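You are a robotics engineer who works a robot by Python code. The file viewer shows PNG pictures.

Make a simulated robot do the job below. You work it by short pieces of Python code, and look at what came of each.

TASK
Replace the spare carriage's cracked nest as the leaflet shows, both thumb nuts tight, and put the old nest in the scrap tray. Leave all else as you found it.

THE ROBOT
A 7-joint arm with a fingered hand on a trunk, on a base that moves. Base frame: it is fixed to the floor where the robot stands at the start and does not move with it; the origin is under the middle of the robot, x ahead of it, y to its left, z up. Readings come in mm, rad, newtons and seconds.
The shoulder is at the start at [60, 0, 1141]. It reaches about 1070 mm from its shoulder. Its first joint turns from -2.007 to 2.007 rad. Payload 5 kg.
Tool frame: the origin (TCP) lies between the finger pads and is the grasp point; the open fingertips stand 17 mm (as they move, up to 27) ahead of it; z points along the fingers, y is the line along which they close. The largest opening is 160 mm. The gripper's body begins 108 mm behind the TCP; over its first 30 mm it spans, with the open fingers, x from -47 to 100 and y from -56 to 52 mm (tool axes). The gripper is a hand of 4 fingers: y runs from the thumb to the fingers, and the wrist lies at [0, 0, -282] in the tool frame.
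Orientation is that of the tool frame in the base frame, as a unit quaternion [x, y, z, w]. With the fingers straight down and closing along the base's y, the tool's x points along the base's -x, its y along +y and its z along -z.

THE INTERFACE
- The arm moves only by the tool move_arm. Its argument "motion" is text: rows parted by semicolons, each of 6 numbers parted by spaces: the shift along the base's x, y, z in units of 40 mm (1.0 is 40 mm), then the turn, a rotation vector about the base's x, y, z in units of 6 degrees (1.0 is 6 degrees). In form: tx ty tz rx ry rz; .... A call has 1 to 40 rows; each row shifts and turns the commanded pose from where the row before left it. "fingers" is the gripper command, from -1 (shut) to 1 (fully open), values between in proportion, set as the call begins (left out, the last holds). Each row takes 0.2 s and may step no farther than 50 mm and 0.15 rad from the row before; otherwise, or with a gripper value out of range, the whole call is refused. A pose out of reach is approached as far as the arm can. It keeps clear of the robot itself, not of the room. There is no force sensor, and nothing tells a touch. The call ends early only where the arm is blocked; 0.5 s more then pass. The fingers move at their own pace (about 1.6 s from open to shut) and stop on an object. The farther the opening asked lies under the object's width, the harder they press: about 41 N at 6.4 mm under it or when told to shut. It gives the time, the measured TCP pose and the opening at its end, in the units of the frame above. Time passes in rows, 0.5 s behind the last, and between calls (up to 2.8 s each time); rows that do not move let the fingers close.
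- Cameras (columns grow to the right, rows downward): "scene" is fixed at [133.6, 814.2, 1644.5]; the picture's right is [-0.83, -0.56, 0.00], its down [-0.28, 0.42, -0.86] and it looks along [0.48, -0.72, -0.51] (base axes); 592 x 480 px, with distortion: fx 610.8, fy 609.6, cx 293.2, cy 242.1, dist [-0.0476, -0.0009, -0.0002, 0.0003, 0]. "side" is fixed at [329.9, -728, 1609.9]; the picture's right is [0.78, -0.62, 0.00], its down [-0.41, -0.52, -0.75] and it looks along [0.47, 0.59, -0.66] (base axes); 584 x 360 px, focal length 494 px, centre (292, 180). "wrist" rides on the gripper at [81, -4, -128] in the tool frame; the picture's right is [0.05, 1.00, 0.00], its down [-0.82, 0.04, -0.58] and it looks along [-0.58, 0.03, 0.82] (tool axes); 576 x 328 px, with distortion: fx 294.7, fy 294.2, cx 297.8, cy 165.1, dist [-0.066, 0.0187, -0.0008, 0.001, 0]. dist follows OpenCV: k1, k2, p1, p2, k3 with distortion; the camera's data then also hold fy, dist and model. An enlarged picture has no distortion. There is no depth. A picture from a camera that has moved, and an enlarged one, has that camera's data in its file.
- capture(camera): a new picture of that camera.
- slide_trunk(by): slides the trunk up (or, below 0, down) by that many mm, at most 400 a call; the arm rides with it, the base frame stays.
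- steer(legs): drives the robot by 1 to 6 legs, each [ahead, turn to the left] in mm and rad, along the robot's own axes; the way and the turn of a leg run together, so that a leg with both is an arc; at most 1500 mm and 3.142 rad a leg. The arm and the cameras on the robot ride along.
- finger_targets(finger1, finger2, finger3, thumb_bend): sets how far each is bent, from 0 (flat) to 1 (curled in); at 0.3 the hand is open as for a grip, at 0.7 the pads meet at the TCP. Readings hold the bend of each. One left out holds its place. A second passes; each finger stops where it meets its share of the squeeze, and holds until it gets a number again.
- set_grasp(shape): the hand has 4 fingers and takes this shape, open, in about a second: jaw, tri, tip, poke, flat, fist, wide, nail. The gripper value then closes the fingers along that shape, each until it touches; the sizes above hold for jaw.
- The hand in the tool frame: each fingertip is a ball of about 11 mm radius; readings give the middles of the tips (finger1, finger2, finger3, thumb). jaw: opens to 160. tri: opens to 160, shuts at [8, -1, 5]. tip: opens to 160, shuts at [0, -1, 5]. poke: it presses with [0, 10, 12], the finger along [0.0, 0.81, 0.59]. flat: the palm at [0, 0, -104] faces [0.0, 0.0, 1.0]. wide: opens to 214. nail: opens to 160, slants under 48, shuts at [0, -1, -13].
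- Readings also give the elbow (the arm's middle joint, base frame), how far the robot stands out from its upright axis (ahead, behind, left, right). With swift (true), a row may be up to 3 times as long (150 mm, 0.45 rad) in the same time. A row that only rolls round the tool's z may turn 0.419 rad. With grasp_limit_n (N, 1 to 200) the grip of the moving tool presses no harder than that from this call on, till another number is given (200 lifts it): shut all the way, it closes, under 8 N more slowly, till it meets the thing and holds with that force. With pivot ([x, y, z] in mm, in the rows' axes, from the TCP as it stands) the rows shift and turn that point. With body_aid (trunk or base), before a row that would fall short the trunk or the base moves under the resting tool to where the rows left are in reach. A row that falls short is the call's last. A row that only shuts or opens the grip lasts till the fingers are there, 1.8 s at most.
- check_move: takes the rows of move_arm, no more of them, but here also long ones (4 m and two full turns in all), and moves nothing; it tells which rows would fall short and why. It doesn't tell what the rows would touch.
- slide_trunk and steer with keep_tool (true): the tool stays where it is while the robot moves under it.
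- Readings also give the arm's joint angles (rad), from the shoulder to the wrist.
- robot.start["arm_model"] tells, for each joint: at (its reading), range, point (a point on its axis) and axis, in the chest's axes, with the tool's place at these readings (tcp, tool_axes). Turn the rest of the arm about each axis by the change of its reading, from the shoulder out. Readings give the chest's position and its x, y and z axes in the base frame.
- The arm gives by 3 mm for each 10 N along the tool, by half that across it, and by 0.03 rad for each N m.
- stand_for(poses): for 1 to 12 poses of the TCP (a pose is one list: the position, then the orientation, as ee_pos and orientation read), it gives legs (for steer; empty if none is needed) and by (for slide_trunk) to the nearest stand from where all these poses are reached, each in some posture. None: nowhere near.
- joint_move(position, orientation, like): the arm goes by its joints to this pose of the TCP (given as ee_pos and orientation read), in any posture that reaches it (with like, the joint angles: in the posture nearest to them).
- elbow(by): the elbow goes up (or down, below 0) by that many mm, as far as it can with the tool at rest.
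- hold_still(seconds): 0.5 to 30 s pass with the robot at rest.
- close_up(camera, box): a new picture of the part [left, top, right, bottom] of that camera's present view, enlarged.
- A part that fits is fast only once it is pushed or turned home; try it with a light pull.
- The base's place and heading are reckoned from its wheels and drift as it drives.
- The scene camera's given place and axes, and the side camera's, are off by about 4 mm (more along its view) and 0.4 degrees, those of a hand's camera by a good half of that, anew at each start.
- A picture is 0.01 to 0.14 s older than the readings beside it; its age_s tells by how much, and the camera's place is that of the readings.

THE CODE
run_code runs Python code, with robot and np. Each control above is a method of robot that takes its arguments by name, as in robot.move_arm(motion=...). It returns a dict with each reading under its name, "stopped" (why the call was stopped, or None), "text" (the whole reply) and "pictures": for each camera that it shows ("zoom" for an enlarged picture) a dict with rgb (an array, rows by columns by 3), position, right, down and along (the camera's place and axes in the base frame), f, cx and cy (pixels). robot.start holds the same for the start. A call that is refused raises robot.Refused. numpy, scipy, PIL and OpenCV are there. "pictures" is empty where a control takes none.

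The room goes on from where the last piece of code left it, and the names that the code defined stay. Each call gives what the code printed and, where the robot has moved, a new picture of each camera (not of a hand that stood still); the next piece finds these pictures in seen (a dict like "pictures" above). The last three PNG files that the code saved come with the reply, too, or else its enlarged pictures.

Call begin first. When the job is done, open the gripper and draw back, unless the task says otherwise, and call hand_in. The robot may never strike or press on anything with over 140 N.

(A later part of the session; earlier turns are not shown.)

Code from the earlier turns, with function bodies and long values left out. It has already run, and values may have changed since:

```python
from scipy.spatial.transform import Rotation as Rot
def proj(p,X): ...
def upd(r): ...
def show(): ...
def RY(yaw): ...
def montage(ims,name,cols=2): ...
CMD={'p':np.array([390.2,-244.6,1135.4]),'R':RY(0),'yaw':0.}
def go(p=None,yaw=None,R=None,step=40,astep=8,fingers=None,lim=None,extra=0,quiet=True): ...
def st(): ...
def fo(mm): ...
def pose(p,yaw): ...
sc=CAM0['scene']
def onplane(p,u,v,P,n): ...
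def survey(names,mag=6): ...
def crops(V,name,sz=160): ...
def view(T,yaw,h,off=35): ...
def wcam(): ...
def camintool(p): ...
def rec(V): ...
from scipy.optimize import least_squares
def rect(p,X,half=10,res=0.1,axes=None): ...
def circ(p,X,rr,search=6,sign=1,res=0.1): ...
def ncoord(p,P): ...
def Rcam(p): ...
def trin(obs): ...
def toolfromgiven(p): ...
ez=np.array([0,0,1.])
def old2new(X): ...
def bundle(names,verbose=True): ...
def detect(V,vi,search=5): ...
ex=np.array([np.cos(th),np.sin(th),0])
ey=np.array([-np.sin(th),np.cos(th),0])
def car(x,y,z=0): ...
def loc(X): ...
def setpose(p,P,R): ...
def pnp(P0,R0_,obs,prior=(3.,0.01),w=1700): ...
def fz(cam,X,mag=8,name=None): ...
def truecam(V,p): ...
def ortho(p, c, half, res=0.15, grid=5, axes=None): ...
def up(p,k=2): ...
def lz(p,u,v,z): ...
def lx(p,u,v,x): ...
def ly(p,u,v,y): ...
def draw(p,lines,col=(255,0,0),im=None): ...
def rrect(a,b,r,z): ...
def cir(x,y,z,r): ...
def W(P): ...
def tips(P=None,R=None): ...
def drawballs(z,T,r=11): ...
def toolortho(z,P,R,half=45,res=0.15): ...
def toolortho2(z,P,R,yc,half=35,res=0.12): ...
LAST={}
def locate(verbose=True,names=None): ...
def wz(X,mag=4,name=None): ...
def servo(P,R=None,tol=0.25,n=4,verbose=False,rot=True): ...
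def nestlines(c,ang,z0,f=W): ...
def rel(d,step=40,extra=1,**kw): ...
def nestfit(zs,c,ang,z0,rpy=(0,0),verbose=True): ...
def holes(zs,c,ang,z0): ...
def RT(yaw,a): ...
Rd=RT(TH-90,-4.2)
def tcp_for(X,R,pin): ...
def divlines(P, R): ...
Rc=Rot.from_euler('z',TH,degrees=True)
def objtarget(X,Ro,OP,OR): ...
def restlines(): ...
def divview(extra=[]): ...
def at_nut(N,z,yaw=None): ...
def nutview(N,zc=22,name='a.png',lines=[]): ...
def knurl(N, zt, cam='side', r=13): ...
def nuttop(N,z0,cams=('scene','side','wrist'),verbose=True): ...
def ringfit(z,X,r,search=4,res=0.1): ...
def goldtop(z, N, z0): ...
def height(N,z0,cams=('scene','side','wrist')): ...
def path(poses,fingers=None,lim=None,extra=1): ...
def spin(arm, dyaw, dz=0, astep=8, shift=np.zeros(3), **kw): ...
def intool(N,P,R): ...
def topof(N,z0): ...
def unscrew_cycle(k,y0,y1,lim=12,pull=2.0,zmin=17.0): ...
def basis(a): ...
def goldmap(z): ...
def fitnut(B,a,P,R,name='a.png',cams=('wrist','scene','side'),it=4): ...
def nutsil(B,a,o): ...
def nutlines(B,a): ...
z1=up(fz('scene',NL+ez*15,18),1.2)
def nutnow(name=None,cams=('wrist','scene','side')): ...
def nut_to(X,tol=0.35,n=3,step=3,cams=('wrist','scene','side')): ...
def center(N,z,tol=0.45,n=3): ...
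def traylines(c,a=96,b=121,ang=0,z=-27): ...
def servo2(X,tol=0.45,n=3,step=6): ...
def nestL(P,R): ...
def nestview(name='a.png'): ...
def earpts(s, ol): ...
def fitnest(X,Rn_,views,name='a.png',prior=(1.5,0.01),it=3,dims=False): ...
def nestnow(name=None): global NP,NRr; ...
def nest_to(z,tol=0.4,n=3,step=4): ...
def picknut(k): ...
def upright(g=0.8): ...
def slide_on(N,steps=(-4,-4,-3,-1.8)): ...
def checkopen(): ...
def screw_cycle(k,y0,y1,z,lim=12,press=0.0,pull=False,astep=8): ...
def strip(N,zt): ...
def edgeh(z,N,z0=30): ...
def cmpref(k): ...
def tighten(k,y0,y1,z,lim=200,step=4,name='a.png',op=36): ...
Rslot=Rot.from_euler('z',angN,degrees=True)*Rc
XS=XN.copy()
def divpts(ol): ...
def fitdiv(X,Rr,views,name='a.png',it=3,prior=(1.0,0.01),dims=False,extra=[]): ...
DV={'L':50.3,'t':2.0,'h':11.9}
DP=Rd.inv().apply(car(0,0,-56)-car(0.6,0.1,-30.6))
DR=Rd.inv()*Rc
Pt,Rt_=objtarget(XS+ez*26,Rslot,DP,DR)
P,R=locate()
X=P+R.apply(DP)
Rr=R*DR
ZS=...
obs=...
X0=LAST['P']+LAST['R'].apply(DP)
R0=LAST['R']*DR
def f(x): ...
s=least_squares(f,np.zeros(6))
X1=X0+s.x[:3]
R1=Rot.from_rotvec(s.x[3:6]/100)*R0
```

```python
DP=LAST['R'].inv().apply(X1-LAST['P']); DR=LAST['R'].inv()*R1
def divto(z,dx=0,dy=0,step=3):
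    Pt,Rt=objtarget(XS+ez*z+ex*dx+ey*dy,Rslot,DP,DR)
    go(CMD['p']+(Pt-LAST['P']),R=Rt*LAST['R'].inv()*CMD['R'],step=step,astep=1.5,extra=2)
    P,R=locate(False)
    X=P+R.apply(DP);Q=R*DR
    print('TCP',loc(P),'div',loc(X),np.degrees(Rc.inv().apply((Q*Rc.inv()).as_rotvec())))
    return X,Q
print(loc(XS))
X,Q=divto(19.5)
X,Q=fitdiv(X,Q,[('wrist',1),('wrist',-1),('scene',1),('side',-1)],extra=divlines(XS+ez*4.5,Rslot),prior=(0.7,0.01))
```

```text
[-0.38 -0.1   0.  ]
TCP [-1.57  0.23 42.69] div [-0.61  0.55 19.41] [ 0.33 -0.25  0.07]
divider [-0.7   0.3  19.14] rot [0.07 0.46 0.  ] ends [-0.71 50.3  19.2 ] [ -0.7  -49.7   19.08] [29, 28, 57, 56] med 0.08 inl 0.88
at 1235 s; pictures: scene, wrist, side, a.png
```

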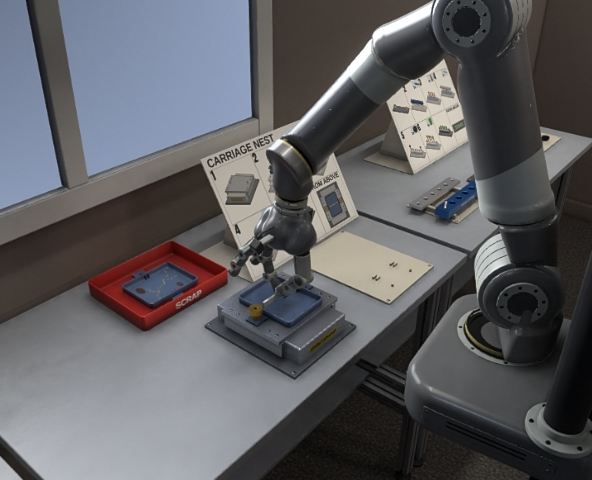

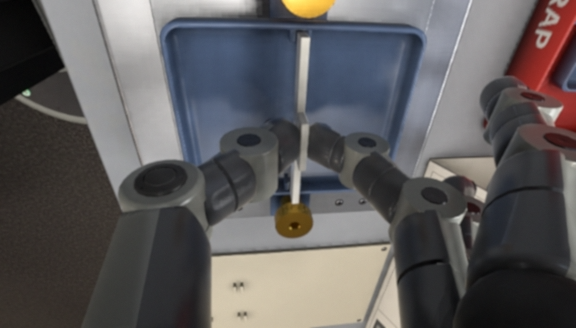

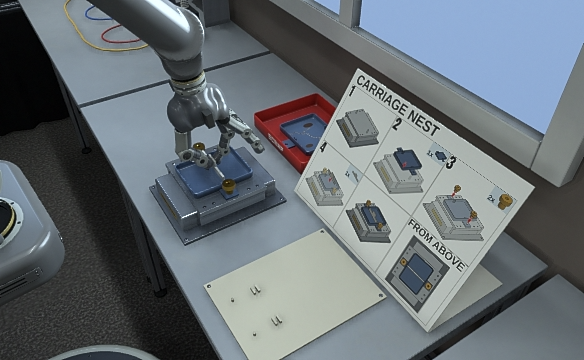

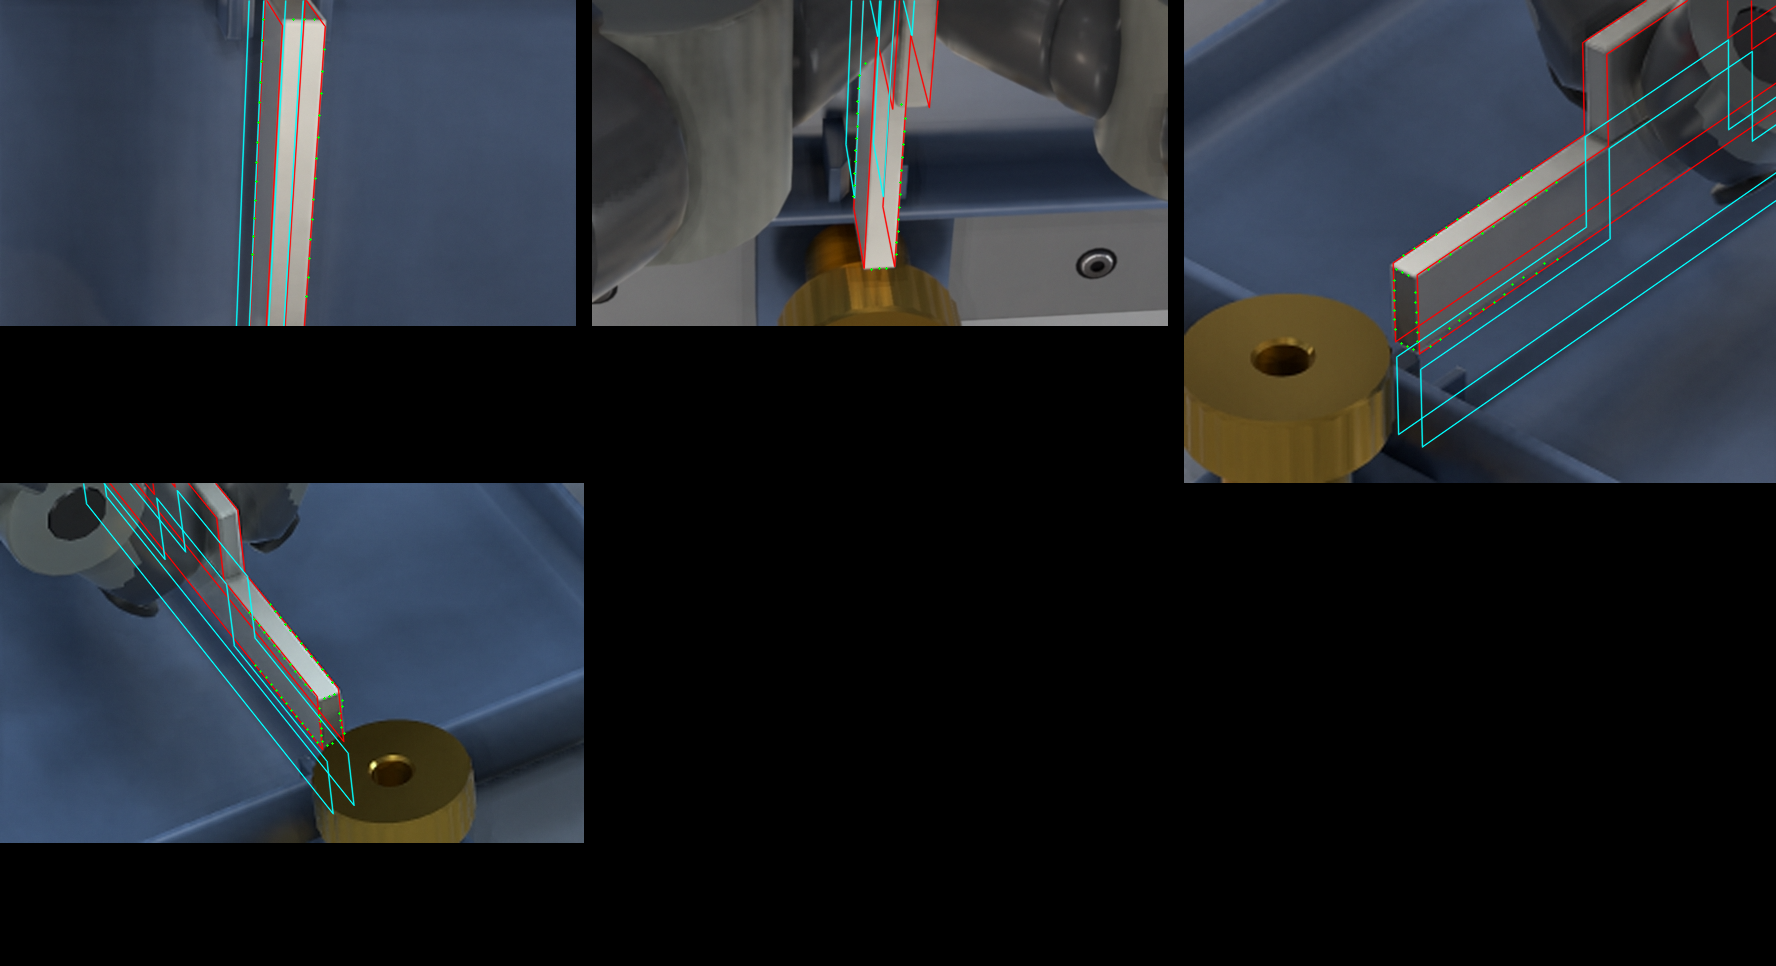

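```python
DP=LAST['R'].inv().apply(X-LAST['P']); DR=LAST['R'].inv()*Q
X,Q=divto(14,step=1.5)
def fitdiv2(X,Q,views,**kw):
    return fitdiv(X,Q,views,extra=divlines(XS+ez*4.5,Rslot),prior=(0.7,0.01),**kw)
X,Q=fitdiv2(X,Q,[('wrist',1),('wrist',-1),('scene',1),('side',-1)],name='b.png')
montage([wz(car(0,48,12),6),wz(car(0,-48,12),6),fz('scene',car(0,48,14),20),fz('scene',car(0,-48,14),20)],'a.png',2)
```

```text
TCP [-2.13  0.54 38.08] div [-1.13  0.46 14.53] [-0.29  0.13 -0.01]
divider [-1.05  0.31 14.33] rot [-0.49  0.05 -0.02] ends [-1.03 50.31 13.91] [ -1.07 -49.69  14.76] [29, 29, 57, 52] med 0.09 inl 0.81
at 1236 s; pictures: scene, wrist, side, b.png, a.png
```

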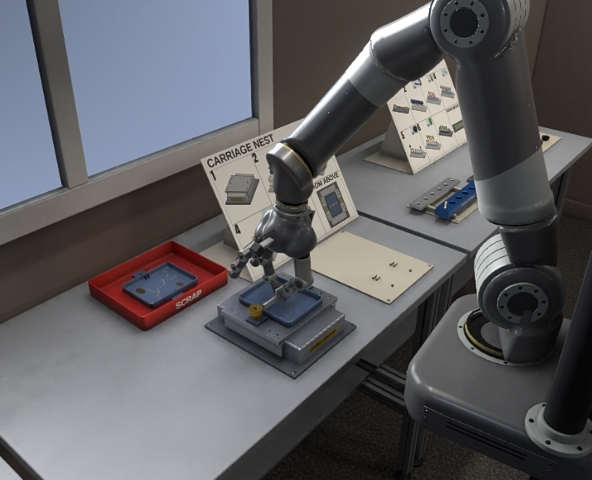

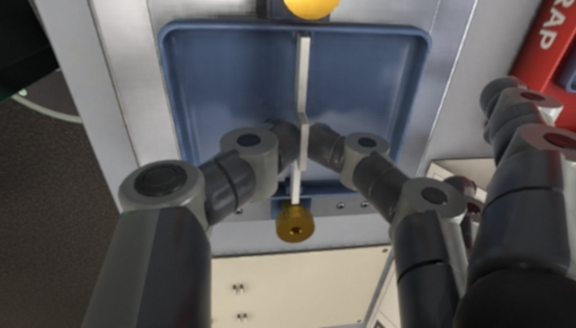

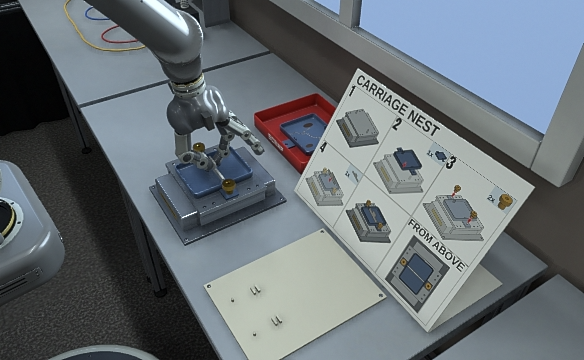

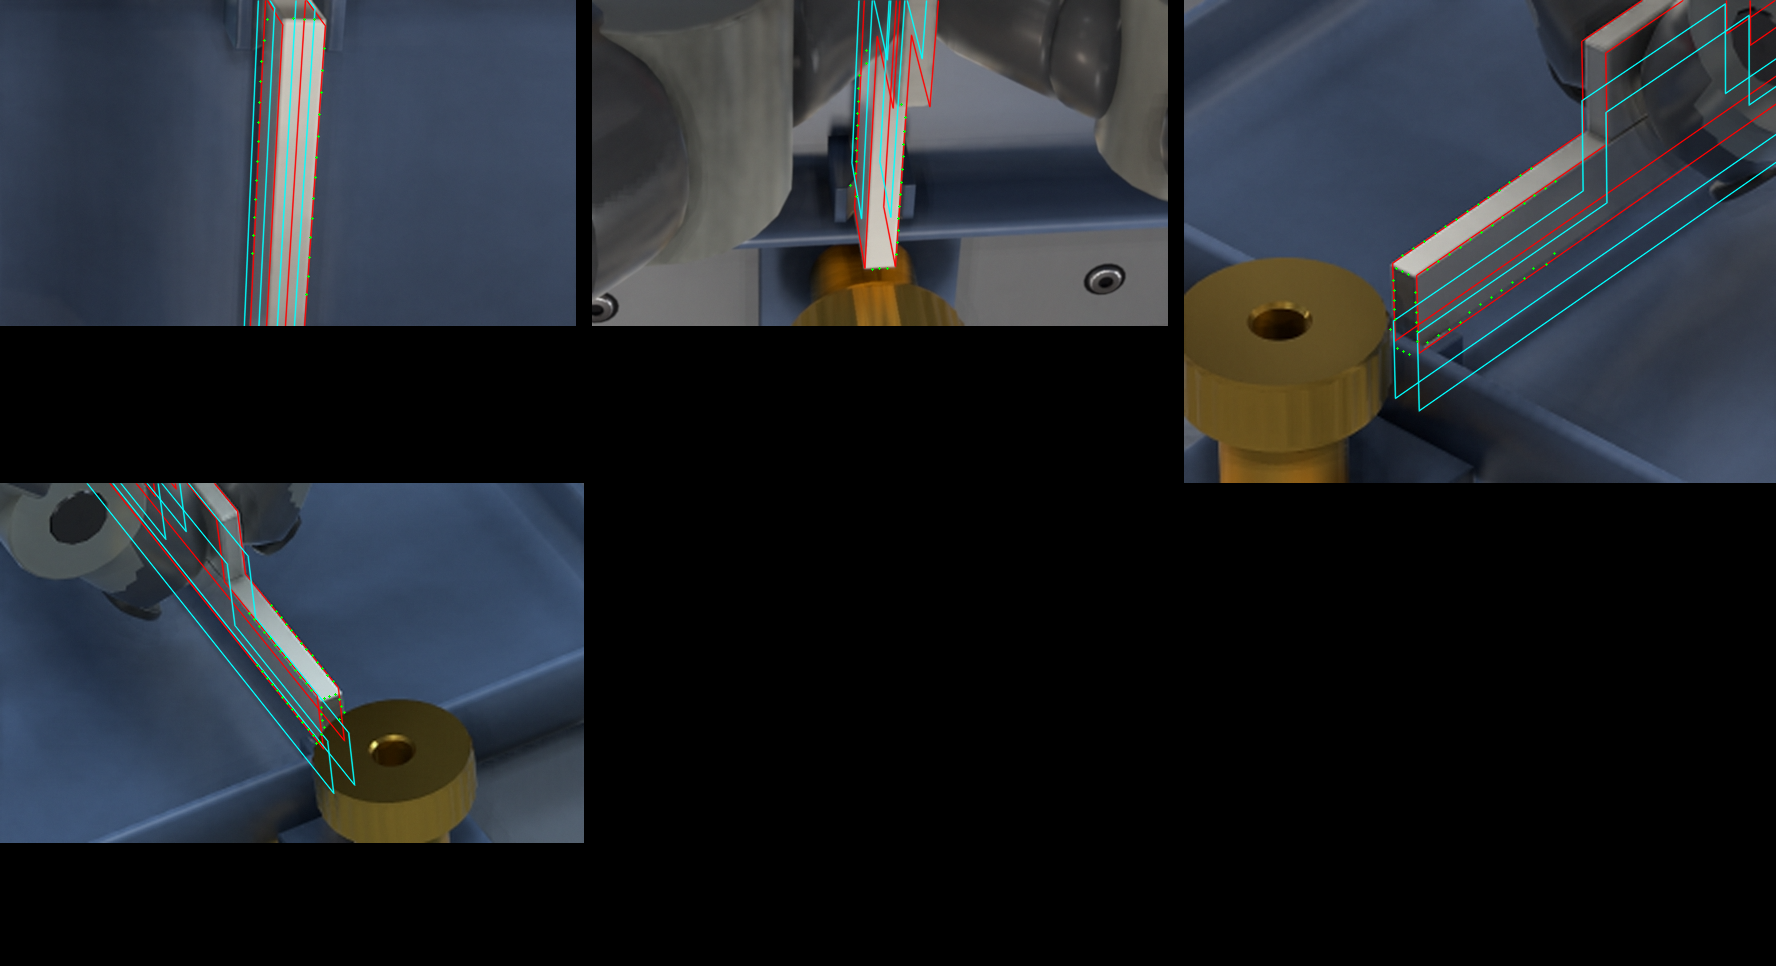

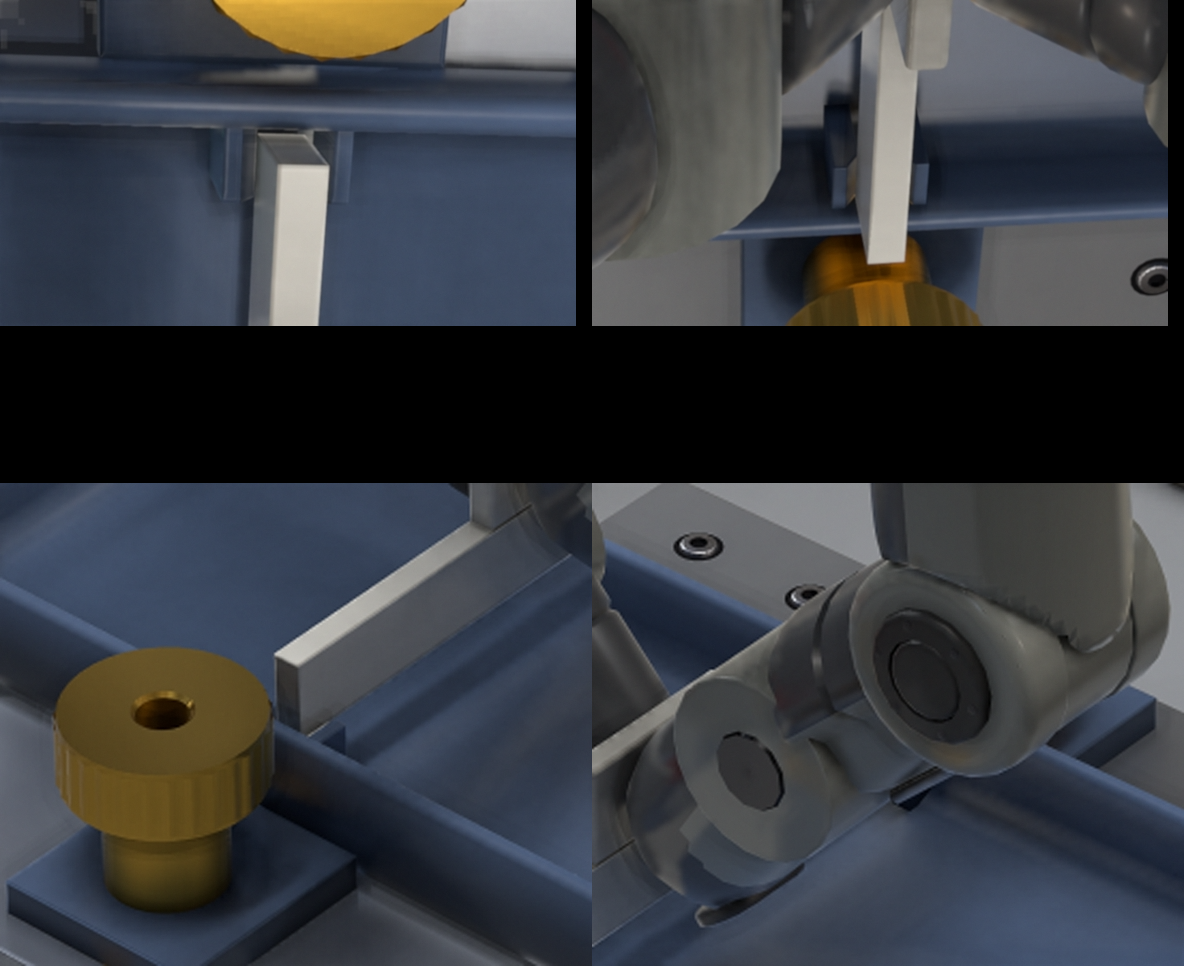

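```python
X,Q=divto(9,step=1.5)
X,Q=fitdiv2(X,Q,[('wrist',1),('wrist',-1),('scene',1),('side',-1)],name=None)
montage([wz(car(0,48,12),6),wz(car(0,-48,12),6),fz('scene',car(0,30,14),12),fz('side',car(0,-30,14),10)],'a.png',2)
```

```text
TCP [-0.82 -0.34 32.28] div [ 0.3  -0.3   8.74] [ 0.01 -0.15  0.  ]
divider [-0.13 -0.15  8.91] rot [0.   0.9  0.08] ends [-0.2  49.85  8.91] [ -0.06 -50.15   8.9 ] [29, 29, 53, 40] med 0.06 inl 0.90
at 1237 s; pictures: scene, wrist, side, a.png
```

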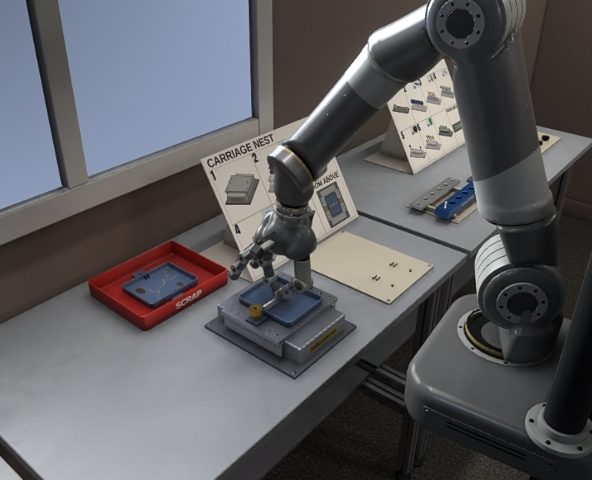

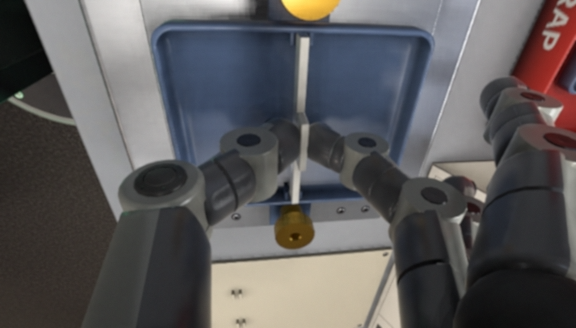

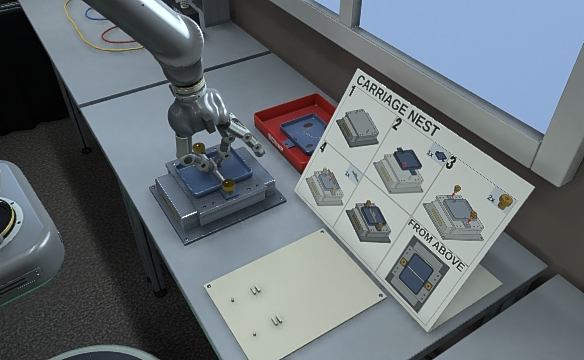

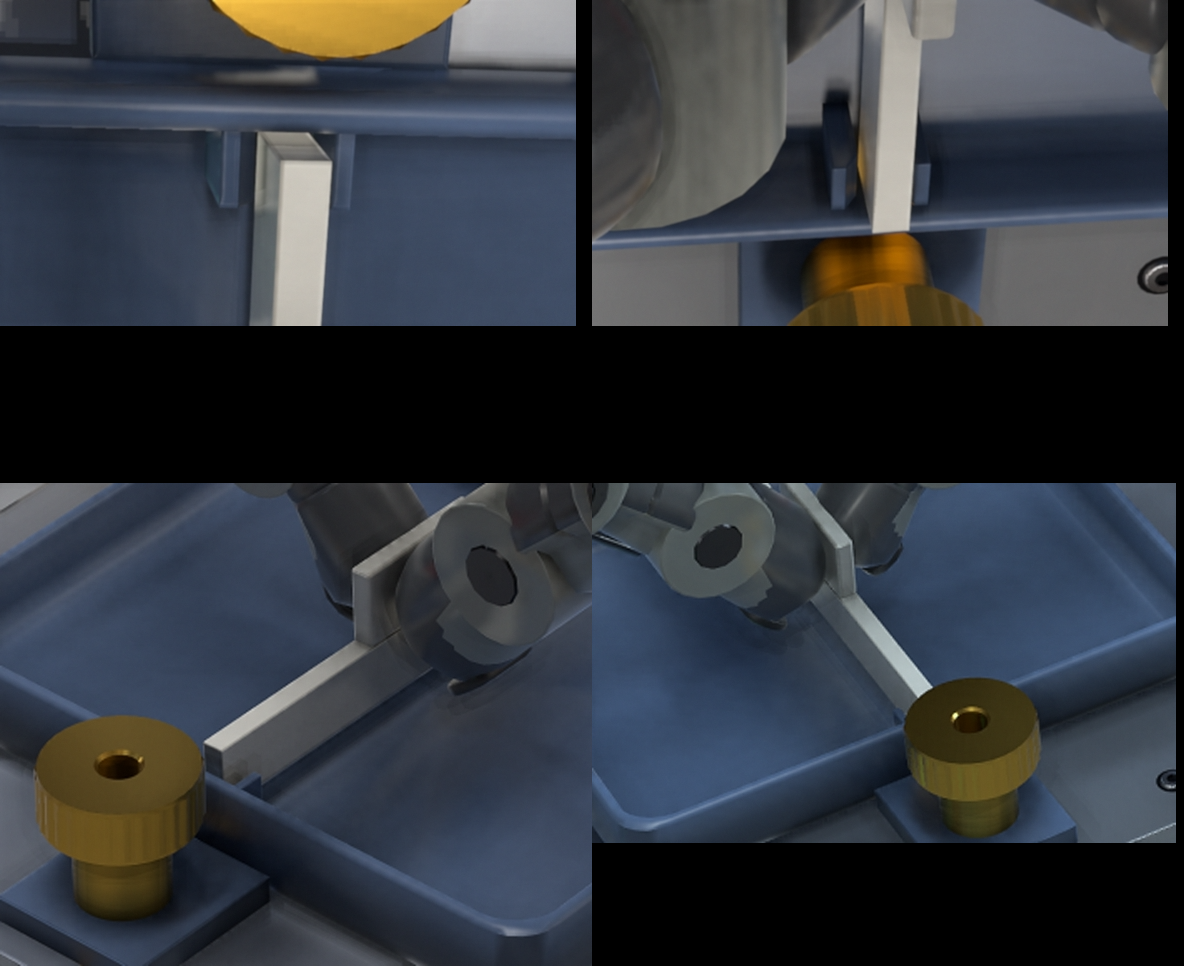

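```python
rel([-0.2,0,-4],step=1,extra=2)
P,R=locate(False);X=P+R.apply(DP);Q=R*DR;print('TCP',loc(P),'div',loc(X))
X,Q=fitdiv2(X,Q,[('wrist',1),('wrist',-1),('scene',1),('side',-1)],name=None)
rel([0,0,-3],step=0.75,extra=2)
P,R=locate(False);X=P+R.apply(DP);Q=R*DR;print('TCP',loc(P),'div',loc(X))
X,Q=fitdiv2(XS+ez*4.3,Rslot,[('wrist',1),('wrist',-1),('scene',1),('side',-1)],name='b.png')
montage([wz(car(0,48,12),6),wz(car(0,-48,12),6),fz('scene',car(0,30,14),12),fz('side',car(0,-30,14),10)],'a.png',2)
```

```text
TCP [-0.9   0.48 28.61] div [0.22 0.53 5.08]
divider [-0.1   0.62  5.11] rot [-0.25  0.38  0.05] ends [-0.15 50.62  4.9 ] [ -0.06 -49.38   5.33] [29, 29, 51, 38] med 0.09 inl 0.87
TCP [-0.89 -0.1  27.64] div [ 0.28 -0.05  4.11]
divider [-0.12 -0.01  4.56] rot [-0.31  0.44  0.06] ends [-0.18 49.99  4.3 ] [ -0.07 -50.01   4.83] [29, 28, 50, 39] med 0.07 inl 0.88
at 1240 s; pictures: scene, wrist, side, b.png, a.png
```

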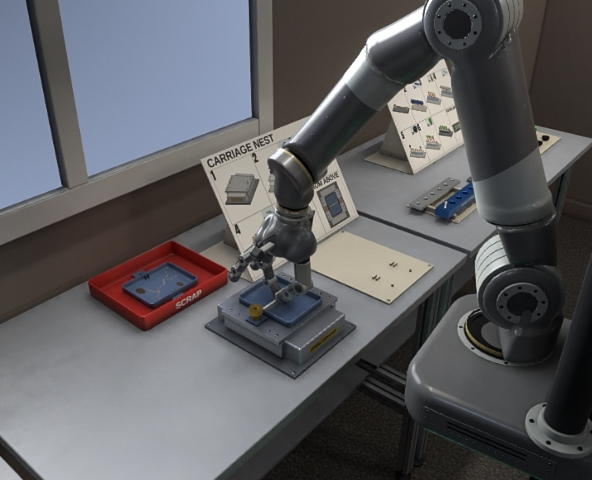

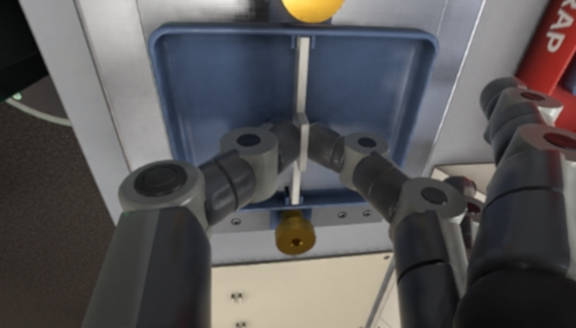

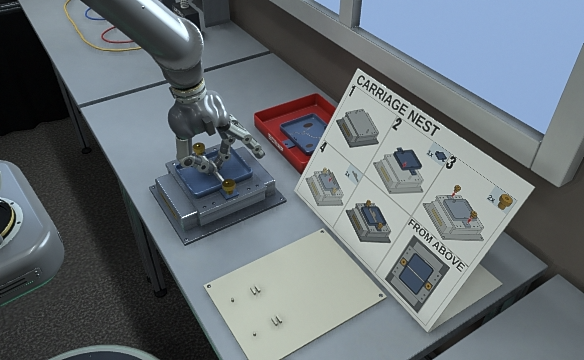

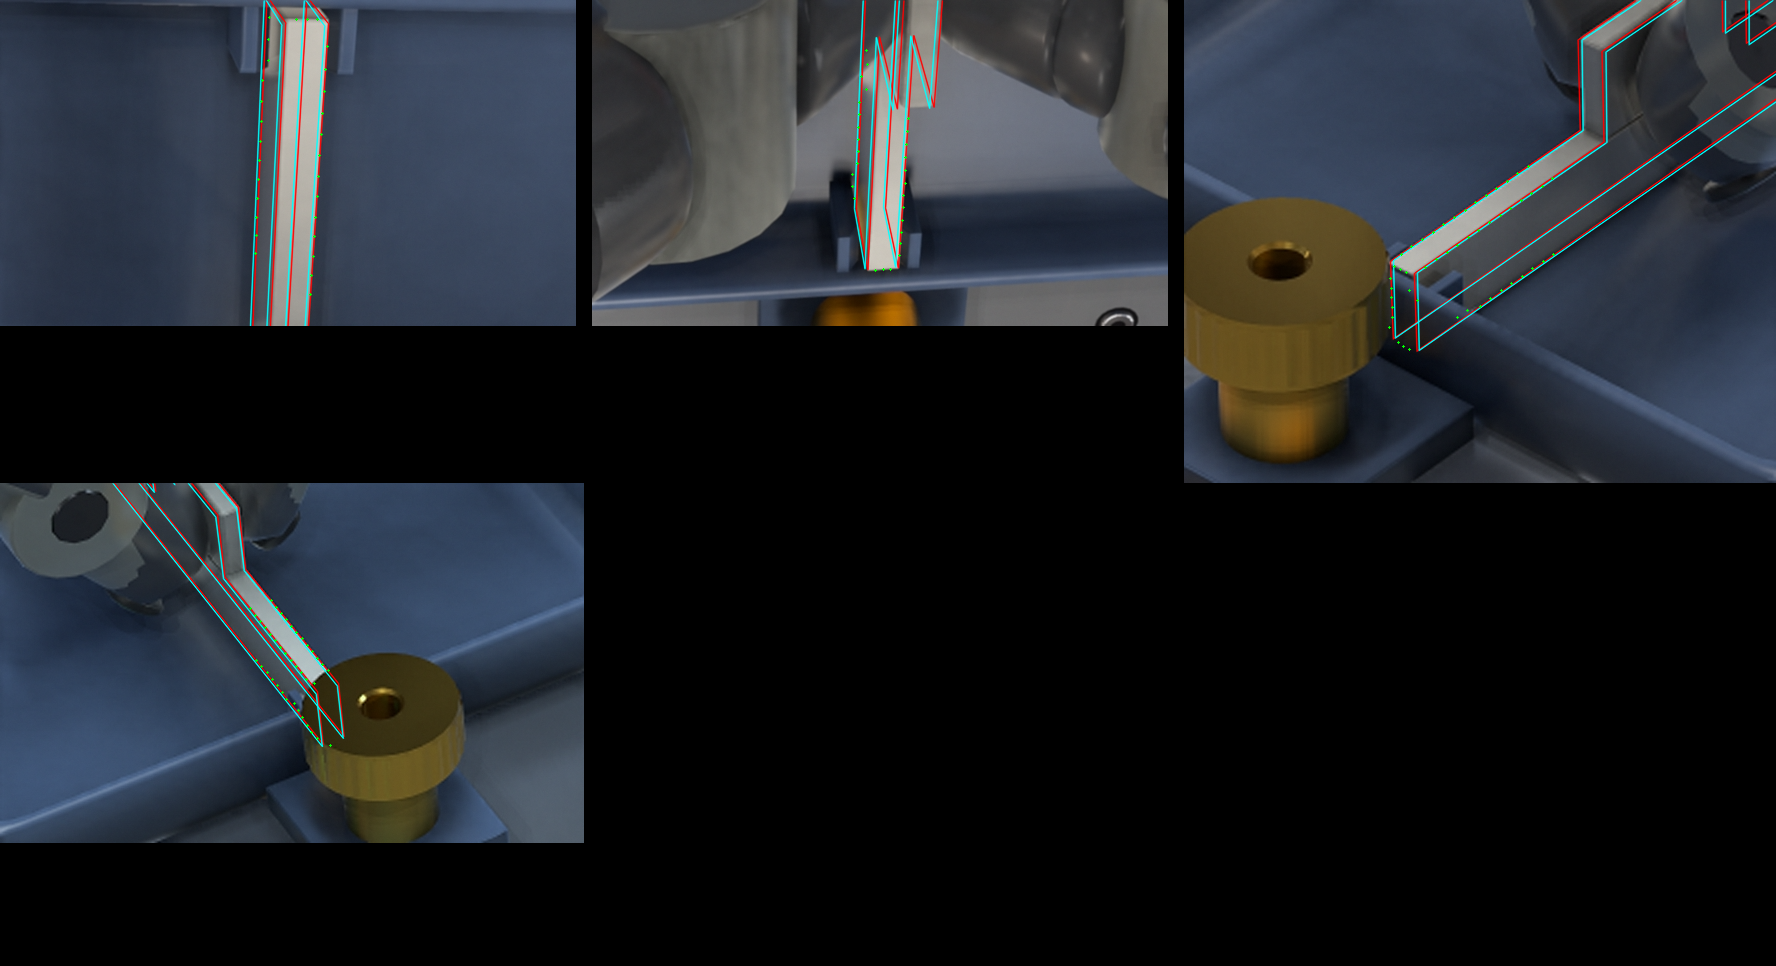

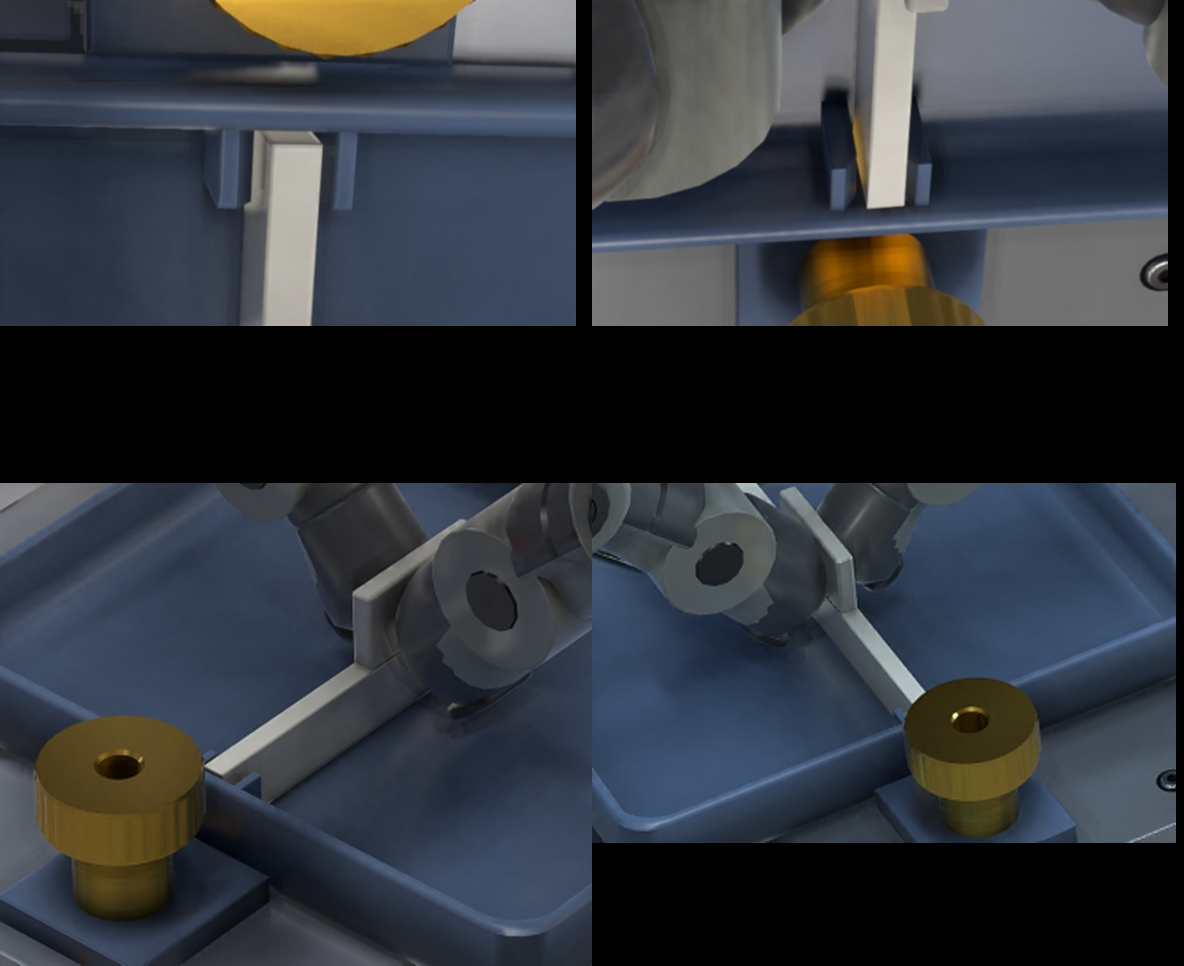

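```python
rel([0,0,1.5],step=0.75,extra=1)
r=go(fingers=fo(16),extra=7); st()
rel([0,0,6],step=2,extra=1)
go(fingers=fo(26),extra=4)
rel([0,0,30],step=6,extra=2)
P,R=locate(False);print('TCP',loc(P)); st()
X,Q=fitdiv2(XS+ez*4.3,Rslot,[('wrist',1),('wrist',-1),('scene',1),('side',-1),('scene',-1),('side',1)],name='a.png')
```

```text
t 1243.4 pos [696.4  -0.4 949.3] err [-0.04 -0.02  1.51] yaw -95.9 aerr [-0.36 -0.26 -0.73] open 16.5 J [-0.356, 0.222, -0.389, 2.265, -0.017, 0.627, -0.185] roll [5.061, -3.665] chest [204.1, 1.9, 1140.9]
TCP [-0.19 -0.71 63.17]
t 1247.2 pos [696.5   0.1 986.2] err [0.06 0.48 2.41] yaw -95.9 aerr [-0.45 -0.33 -0.74] open 25.7 J [-0.379, 0.145, -0.407, 2.238, -0.113, 0.74, -0.159] roll [5.236, -2.967] chest [204.3, 1.9, 1140.9]
divider [-0.38 -0.42  4.32] rot [-0.13 -1.78  0.09] ends [-0.46 49.58  4.2 ] [ -0.3  -50.42   4.44] [32, 29, 50, 40, 36, 25] med 0.06 inl 0.73
at 1247 s; pictures: scene, wrist, side, a.png
```

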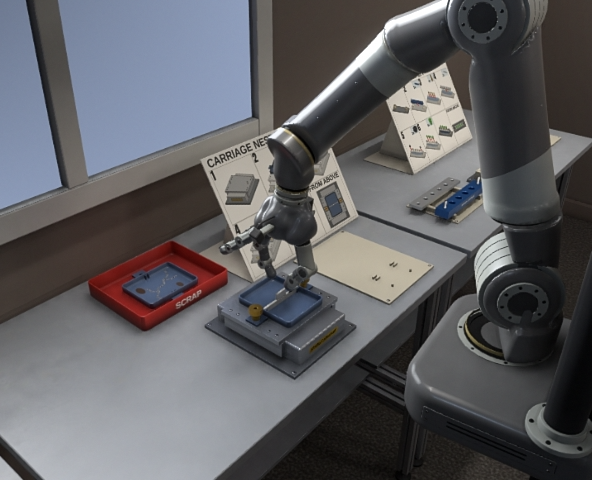

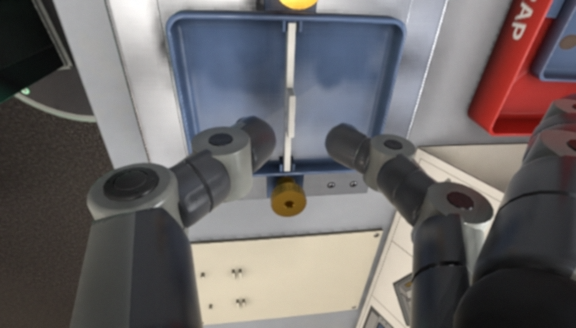

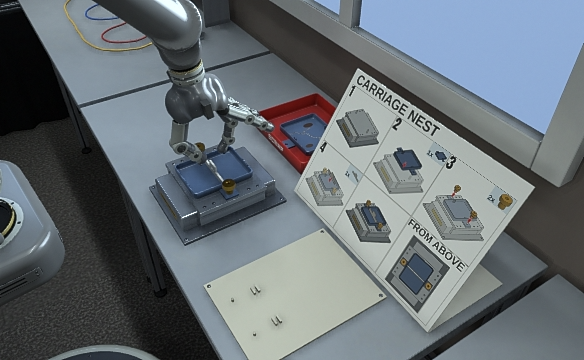

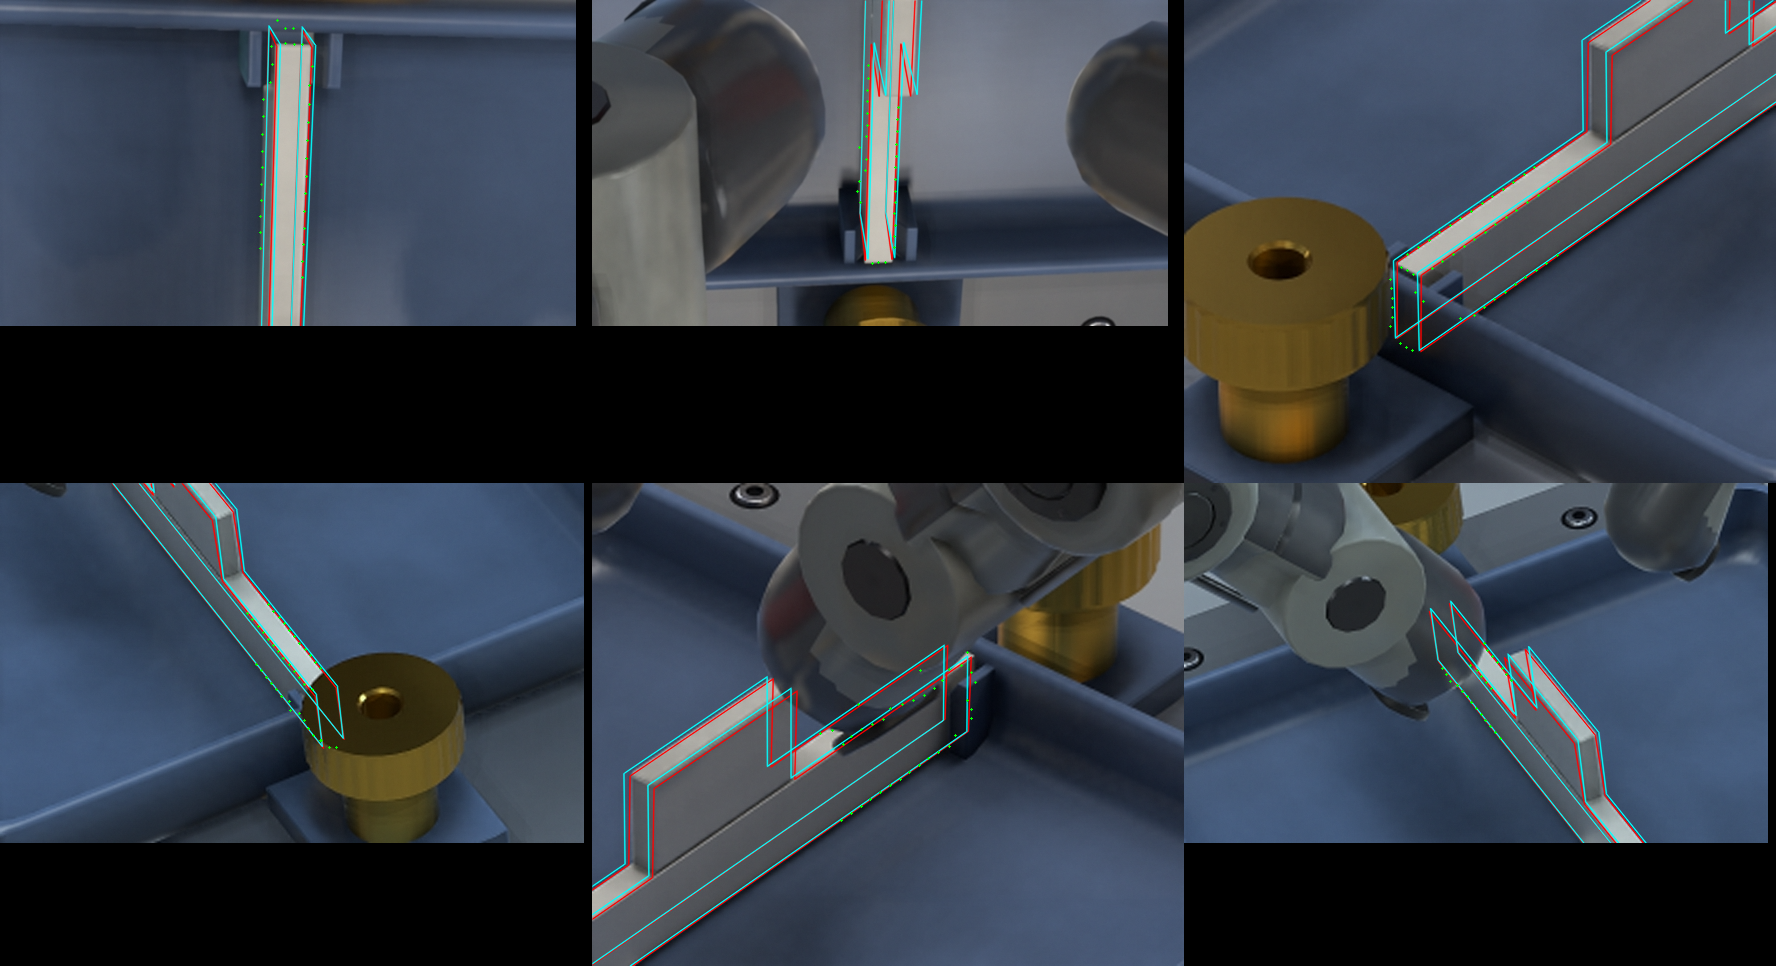

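```python
rel([-30,0,90],step=20,extra=1)
go(CMD['p']+np.array([-90,0,60]),R=RY(-95.9),step=25,astep=2,extra=1)
go(fingers=1,lim=200,extra=9); st()
s0=robot.start['pictures']
sc=robot.capture(camera='scene')['pictures']['scene']; sd=robot.capture(camera='side')['pictures']['side']
montage([s0['scene'],sc,s0['side'],sd],'a.png',2)
z1=robot.close_up(camera='side',box=[290,60,540,335])['pictures']['zoom']
montage([fz('scene',car(0,0,10),4.5),fz('side',car(0,0,10),4),z1,robot.close_up(camera='scene',box=[80,225,240,345])['pictures']['zoom']],'b.png',2)
```

```text
STOPPED stopped in row 33: the arm was blocked; the commanded pose is now the measured one
time_s: 1265.0
ee_pos: [596.7, -0.1, 1137.7]
orientation: [0.247, 0.237, 0.743, -0.575]
opening: 25.7
shape: tip
bend: [0.02, 0.64, 0.02, 0.64]
fingertips: [[29.6, 121.9, -13.0], [-0.2, 22.9, 6.1], [-30.1, 125.0, -14.5], [0.0, -24.6, 3.3]]
joint angles: [1.18, 1.182, 0.592, 2.225, 0.049, 2.442, -2.391]
elbow: [432.3, -331.4, 1258.1]
joints allow a turn about the tool's z of: [5.76, -1.745]
trunk travel left (down, up): [-751.0, 239.0]
robot x, y, heading: [206.0, 1.3, 0.004]
stands out: [534.0, 302.0, 345.0, 422.0]
chest position: [205.0, 0.9, 1141.9]
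chest axes: [[1.0, 0.0095, -0.0003], [-0.0095, 1.0, 0.0002], [0.0003, -0.0002, 1.0]]
stopped in row 33: the arm was blocked; the commanded pose is now the measured one
Traceback (most recent call last):
  File "code104", line 2, in <module>
    go(CMD['p']+np.array([-90,0,60]),R=RY(-95.9),step=25,astep=2,extra=1)
    ~~^^^^^^^^^^^^^^^^^^^^^^^^^^^^^^^^^^^^^^^^^^^^^^^^^^^^^^^^^^^^^^^^^^^
  File "code8", line 33, in go
    print(r['text']); raise RuntimeError('stopped')
                      ^^^^^^^^^^^^^^^^^^^^^^^^^^^^^
RuntimeError: stopped
at 1265 s; pictures: scene, wrist, side
```

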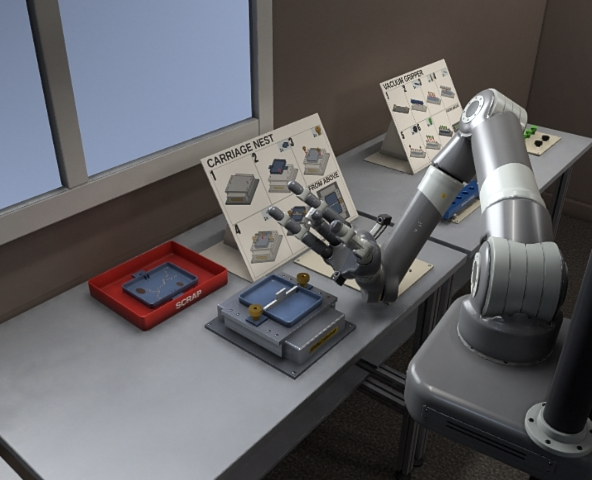

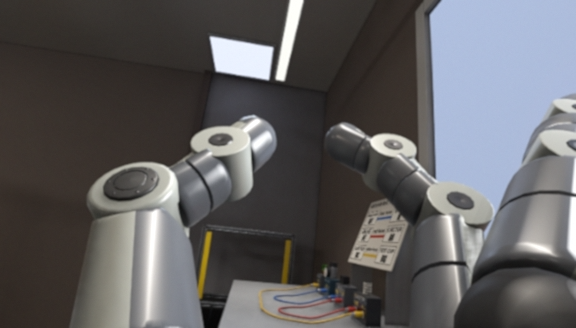

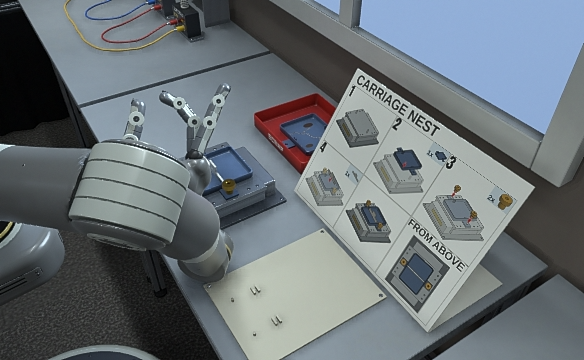

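```python
print(RY(-95.9).as_matrix()); print(CMD)
Rn=Rot.from_quat([0.247,0.237,0.743,-0.575]); W=np.array([596.7,-0.1,1137.7])+Rn.apply([0,0,-282]); print('wrist',W, Rn.as_matrix())
s0=robot.start['pictures']
montage([fz('scene',W,4),fz('side',W,3),s0['scene'],s0['side']],'a.png',2)
```

```text
[[-0.2   0.98  0.  ]
 [-0.98 -0.2  -0.  ]
 [-0.   -0.    1.  ]]
{'p': array([ 588.6 ,    2.71, 1125.79]), 'R': Rotation.from_matrix(array([[-0.21,  0.97,  0.07],
                            [-0.89, -0.22,  0.4 ],
                            [ 0.4 ,  0.02,  0.92]])), 'yaw': np.float64(-95.92360937198043)}
wrist [ 570.05 -179.54  921.8 ] [[-0.22  0.97  0.09]
 [-0.74 -0.23  0.64]
 [ 0.64  0.07  0.77]]
at 1265 s; pictures: a.png
```

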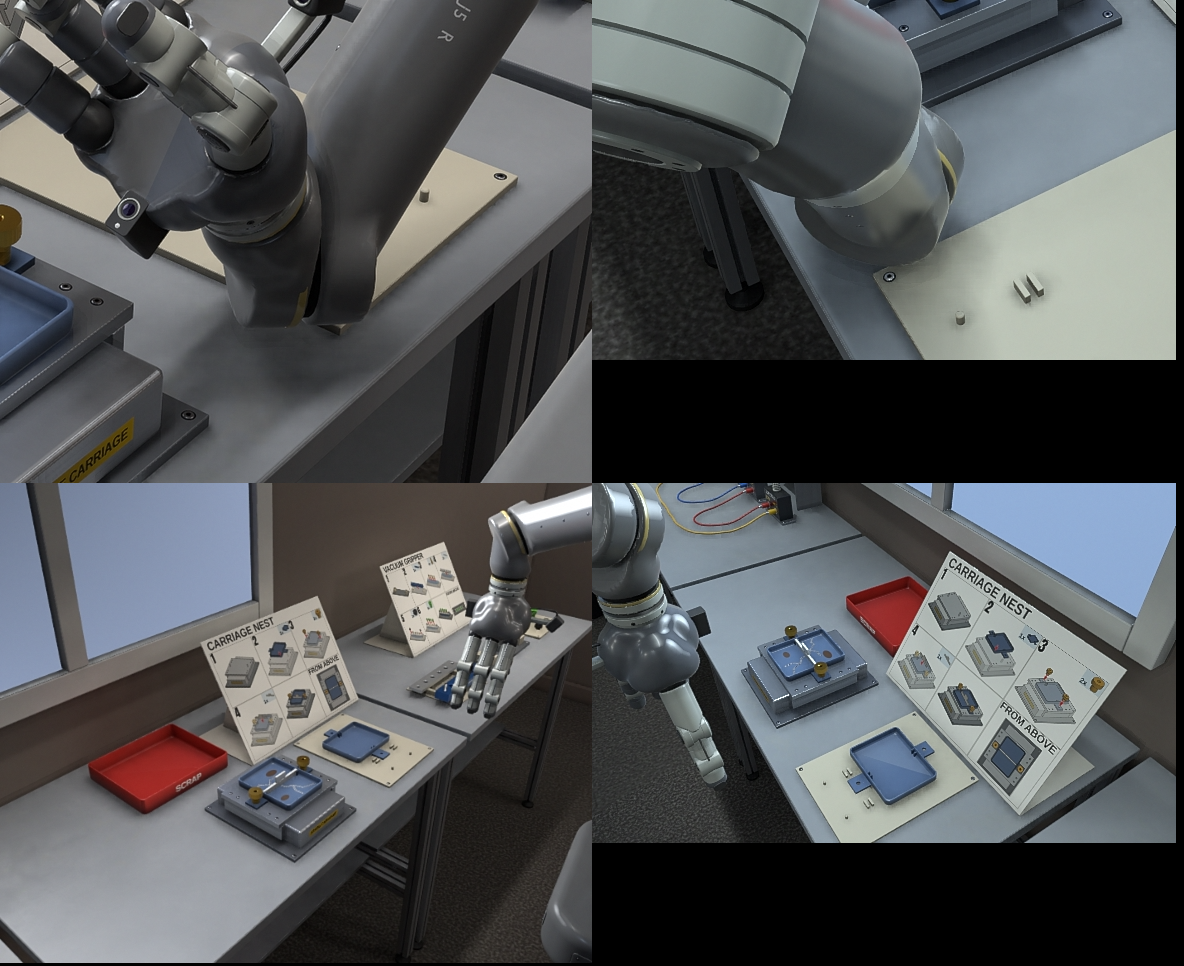

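```python
R0=Rot.from_quat([0,1,0,0]); print(RY(-95.9).as_matrix())
CMD['p']=np.array([596.7,-0.1,1137.7]); CMD['R']=Rn
print(robot.check_move(motion=';'.join(['0 0 0.25 0 0 0']*8))['text'])
r=upd(robot.move_arm(motion=';'.join(['0 0 0.25 0 0 0']*8+['0 0 0 0 0 0']))); print(r['text'])
CMD['p']=CMD['p']+np.array([0,0,80.])
```

```text
[[ 0.1   0.99  0.  ]
 [ 0.99 -0.1   0.  ]
 [ 0.    0.   -1.  ]]
every row is in reach
fingertips at the last pose, as now bent (base frame): [[706.0, -58.0, 1234.0], [619.0, -1.0, 1223.0], [721.0, -15.0, 1195.0], [572.0, 9.0, 1218.0]]
time_s: 1267.0
ee_pos: [596.6, -0.2, 1217.2]
orientation: [0.247, 0.236, 0.744, -0.574]
opening: 25.7
shape: tip
bend: [0.02, 0.64, 0.02, 0.64]
fingertips: [[29.6, 121.9, -13.0], [-0.2, 22.9, 6.1], [-30.1, 125.0, -14.5], [0.0, -24.6, 3.3]]
joint angles: [1.26, 0.988, 0.721, 2.334, 0.161, 2.478, -2.32]
elbow: [399.6, -310.7, 1330.5]
joints allow a turn about the tool's z of: [5.585, -1.92]
trunk travel left (down, up): [-751.0, 239.0]
robot x, y, heading: [205.8, 1.3, 0.004]
stands out: [534.0, 302.0, 345.0, 403.0]
chest position: [205.1, 0.9, 1143.7]
chest axes: [[1.0, 0.0091, -0.0001], [-0.0091, 1.0, 0.0002], [0.0001, -0.0002, 1.0]]
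at 1267 s; pictures: scene, wrist, side
```

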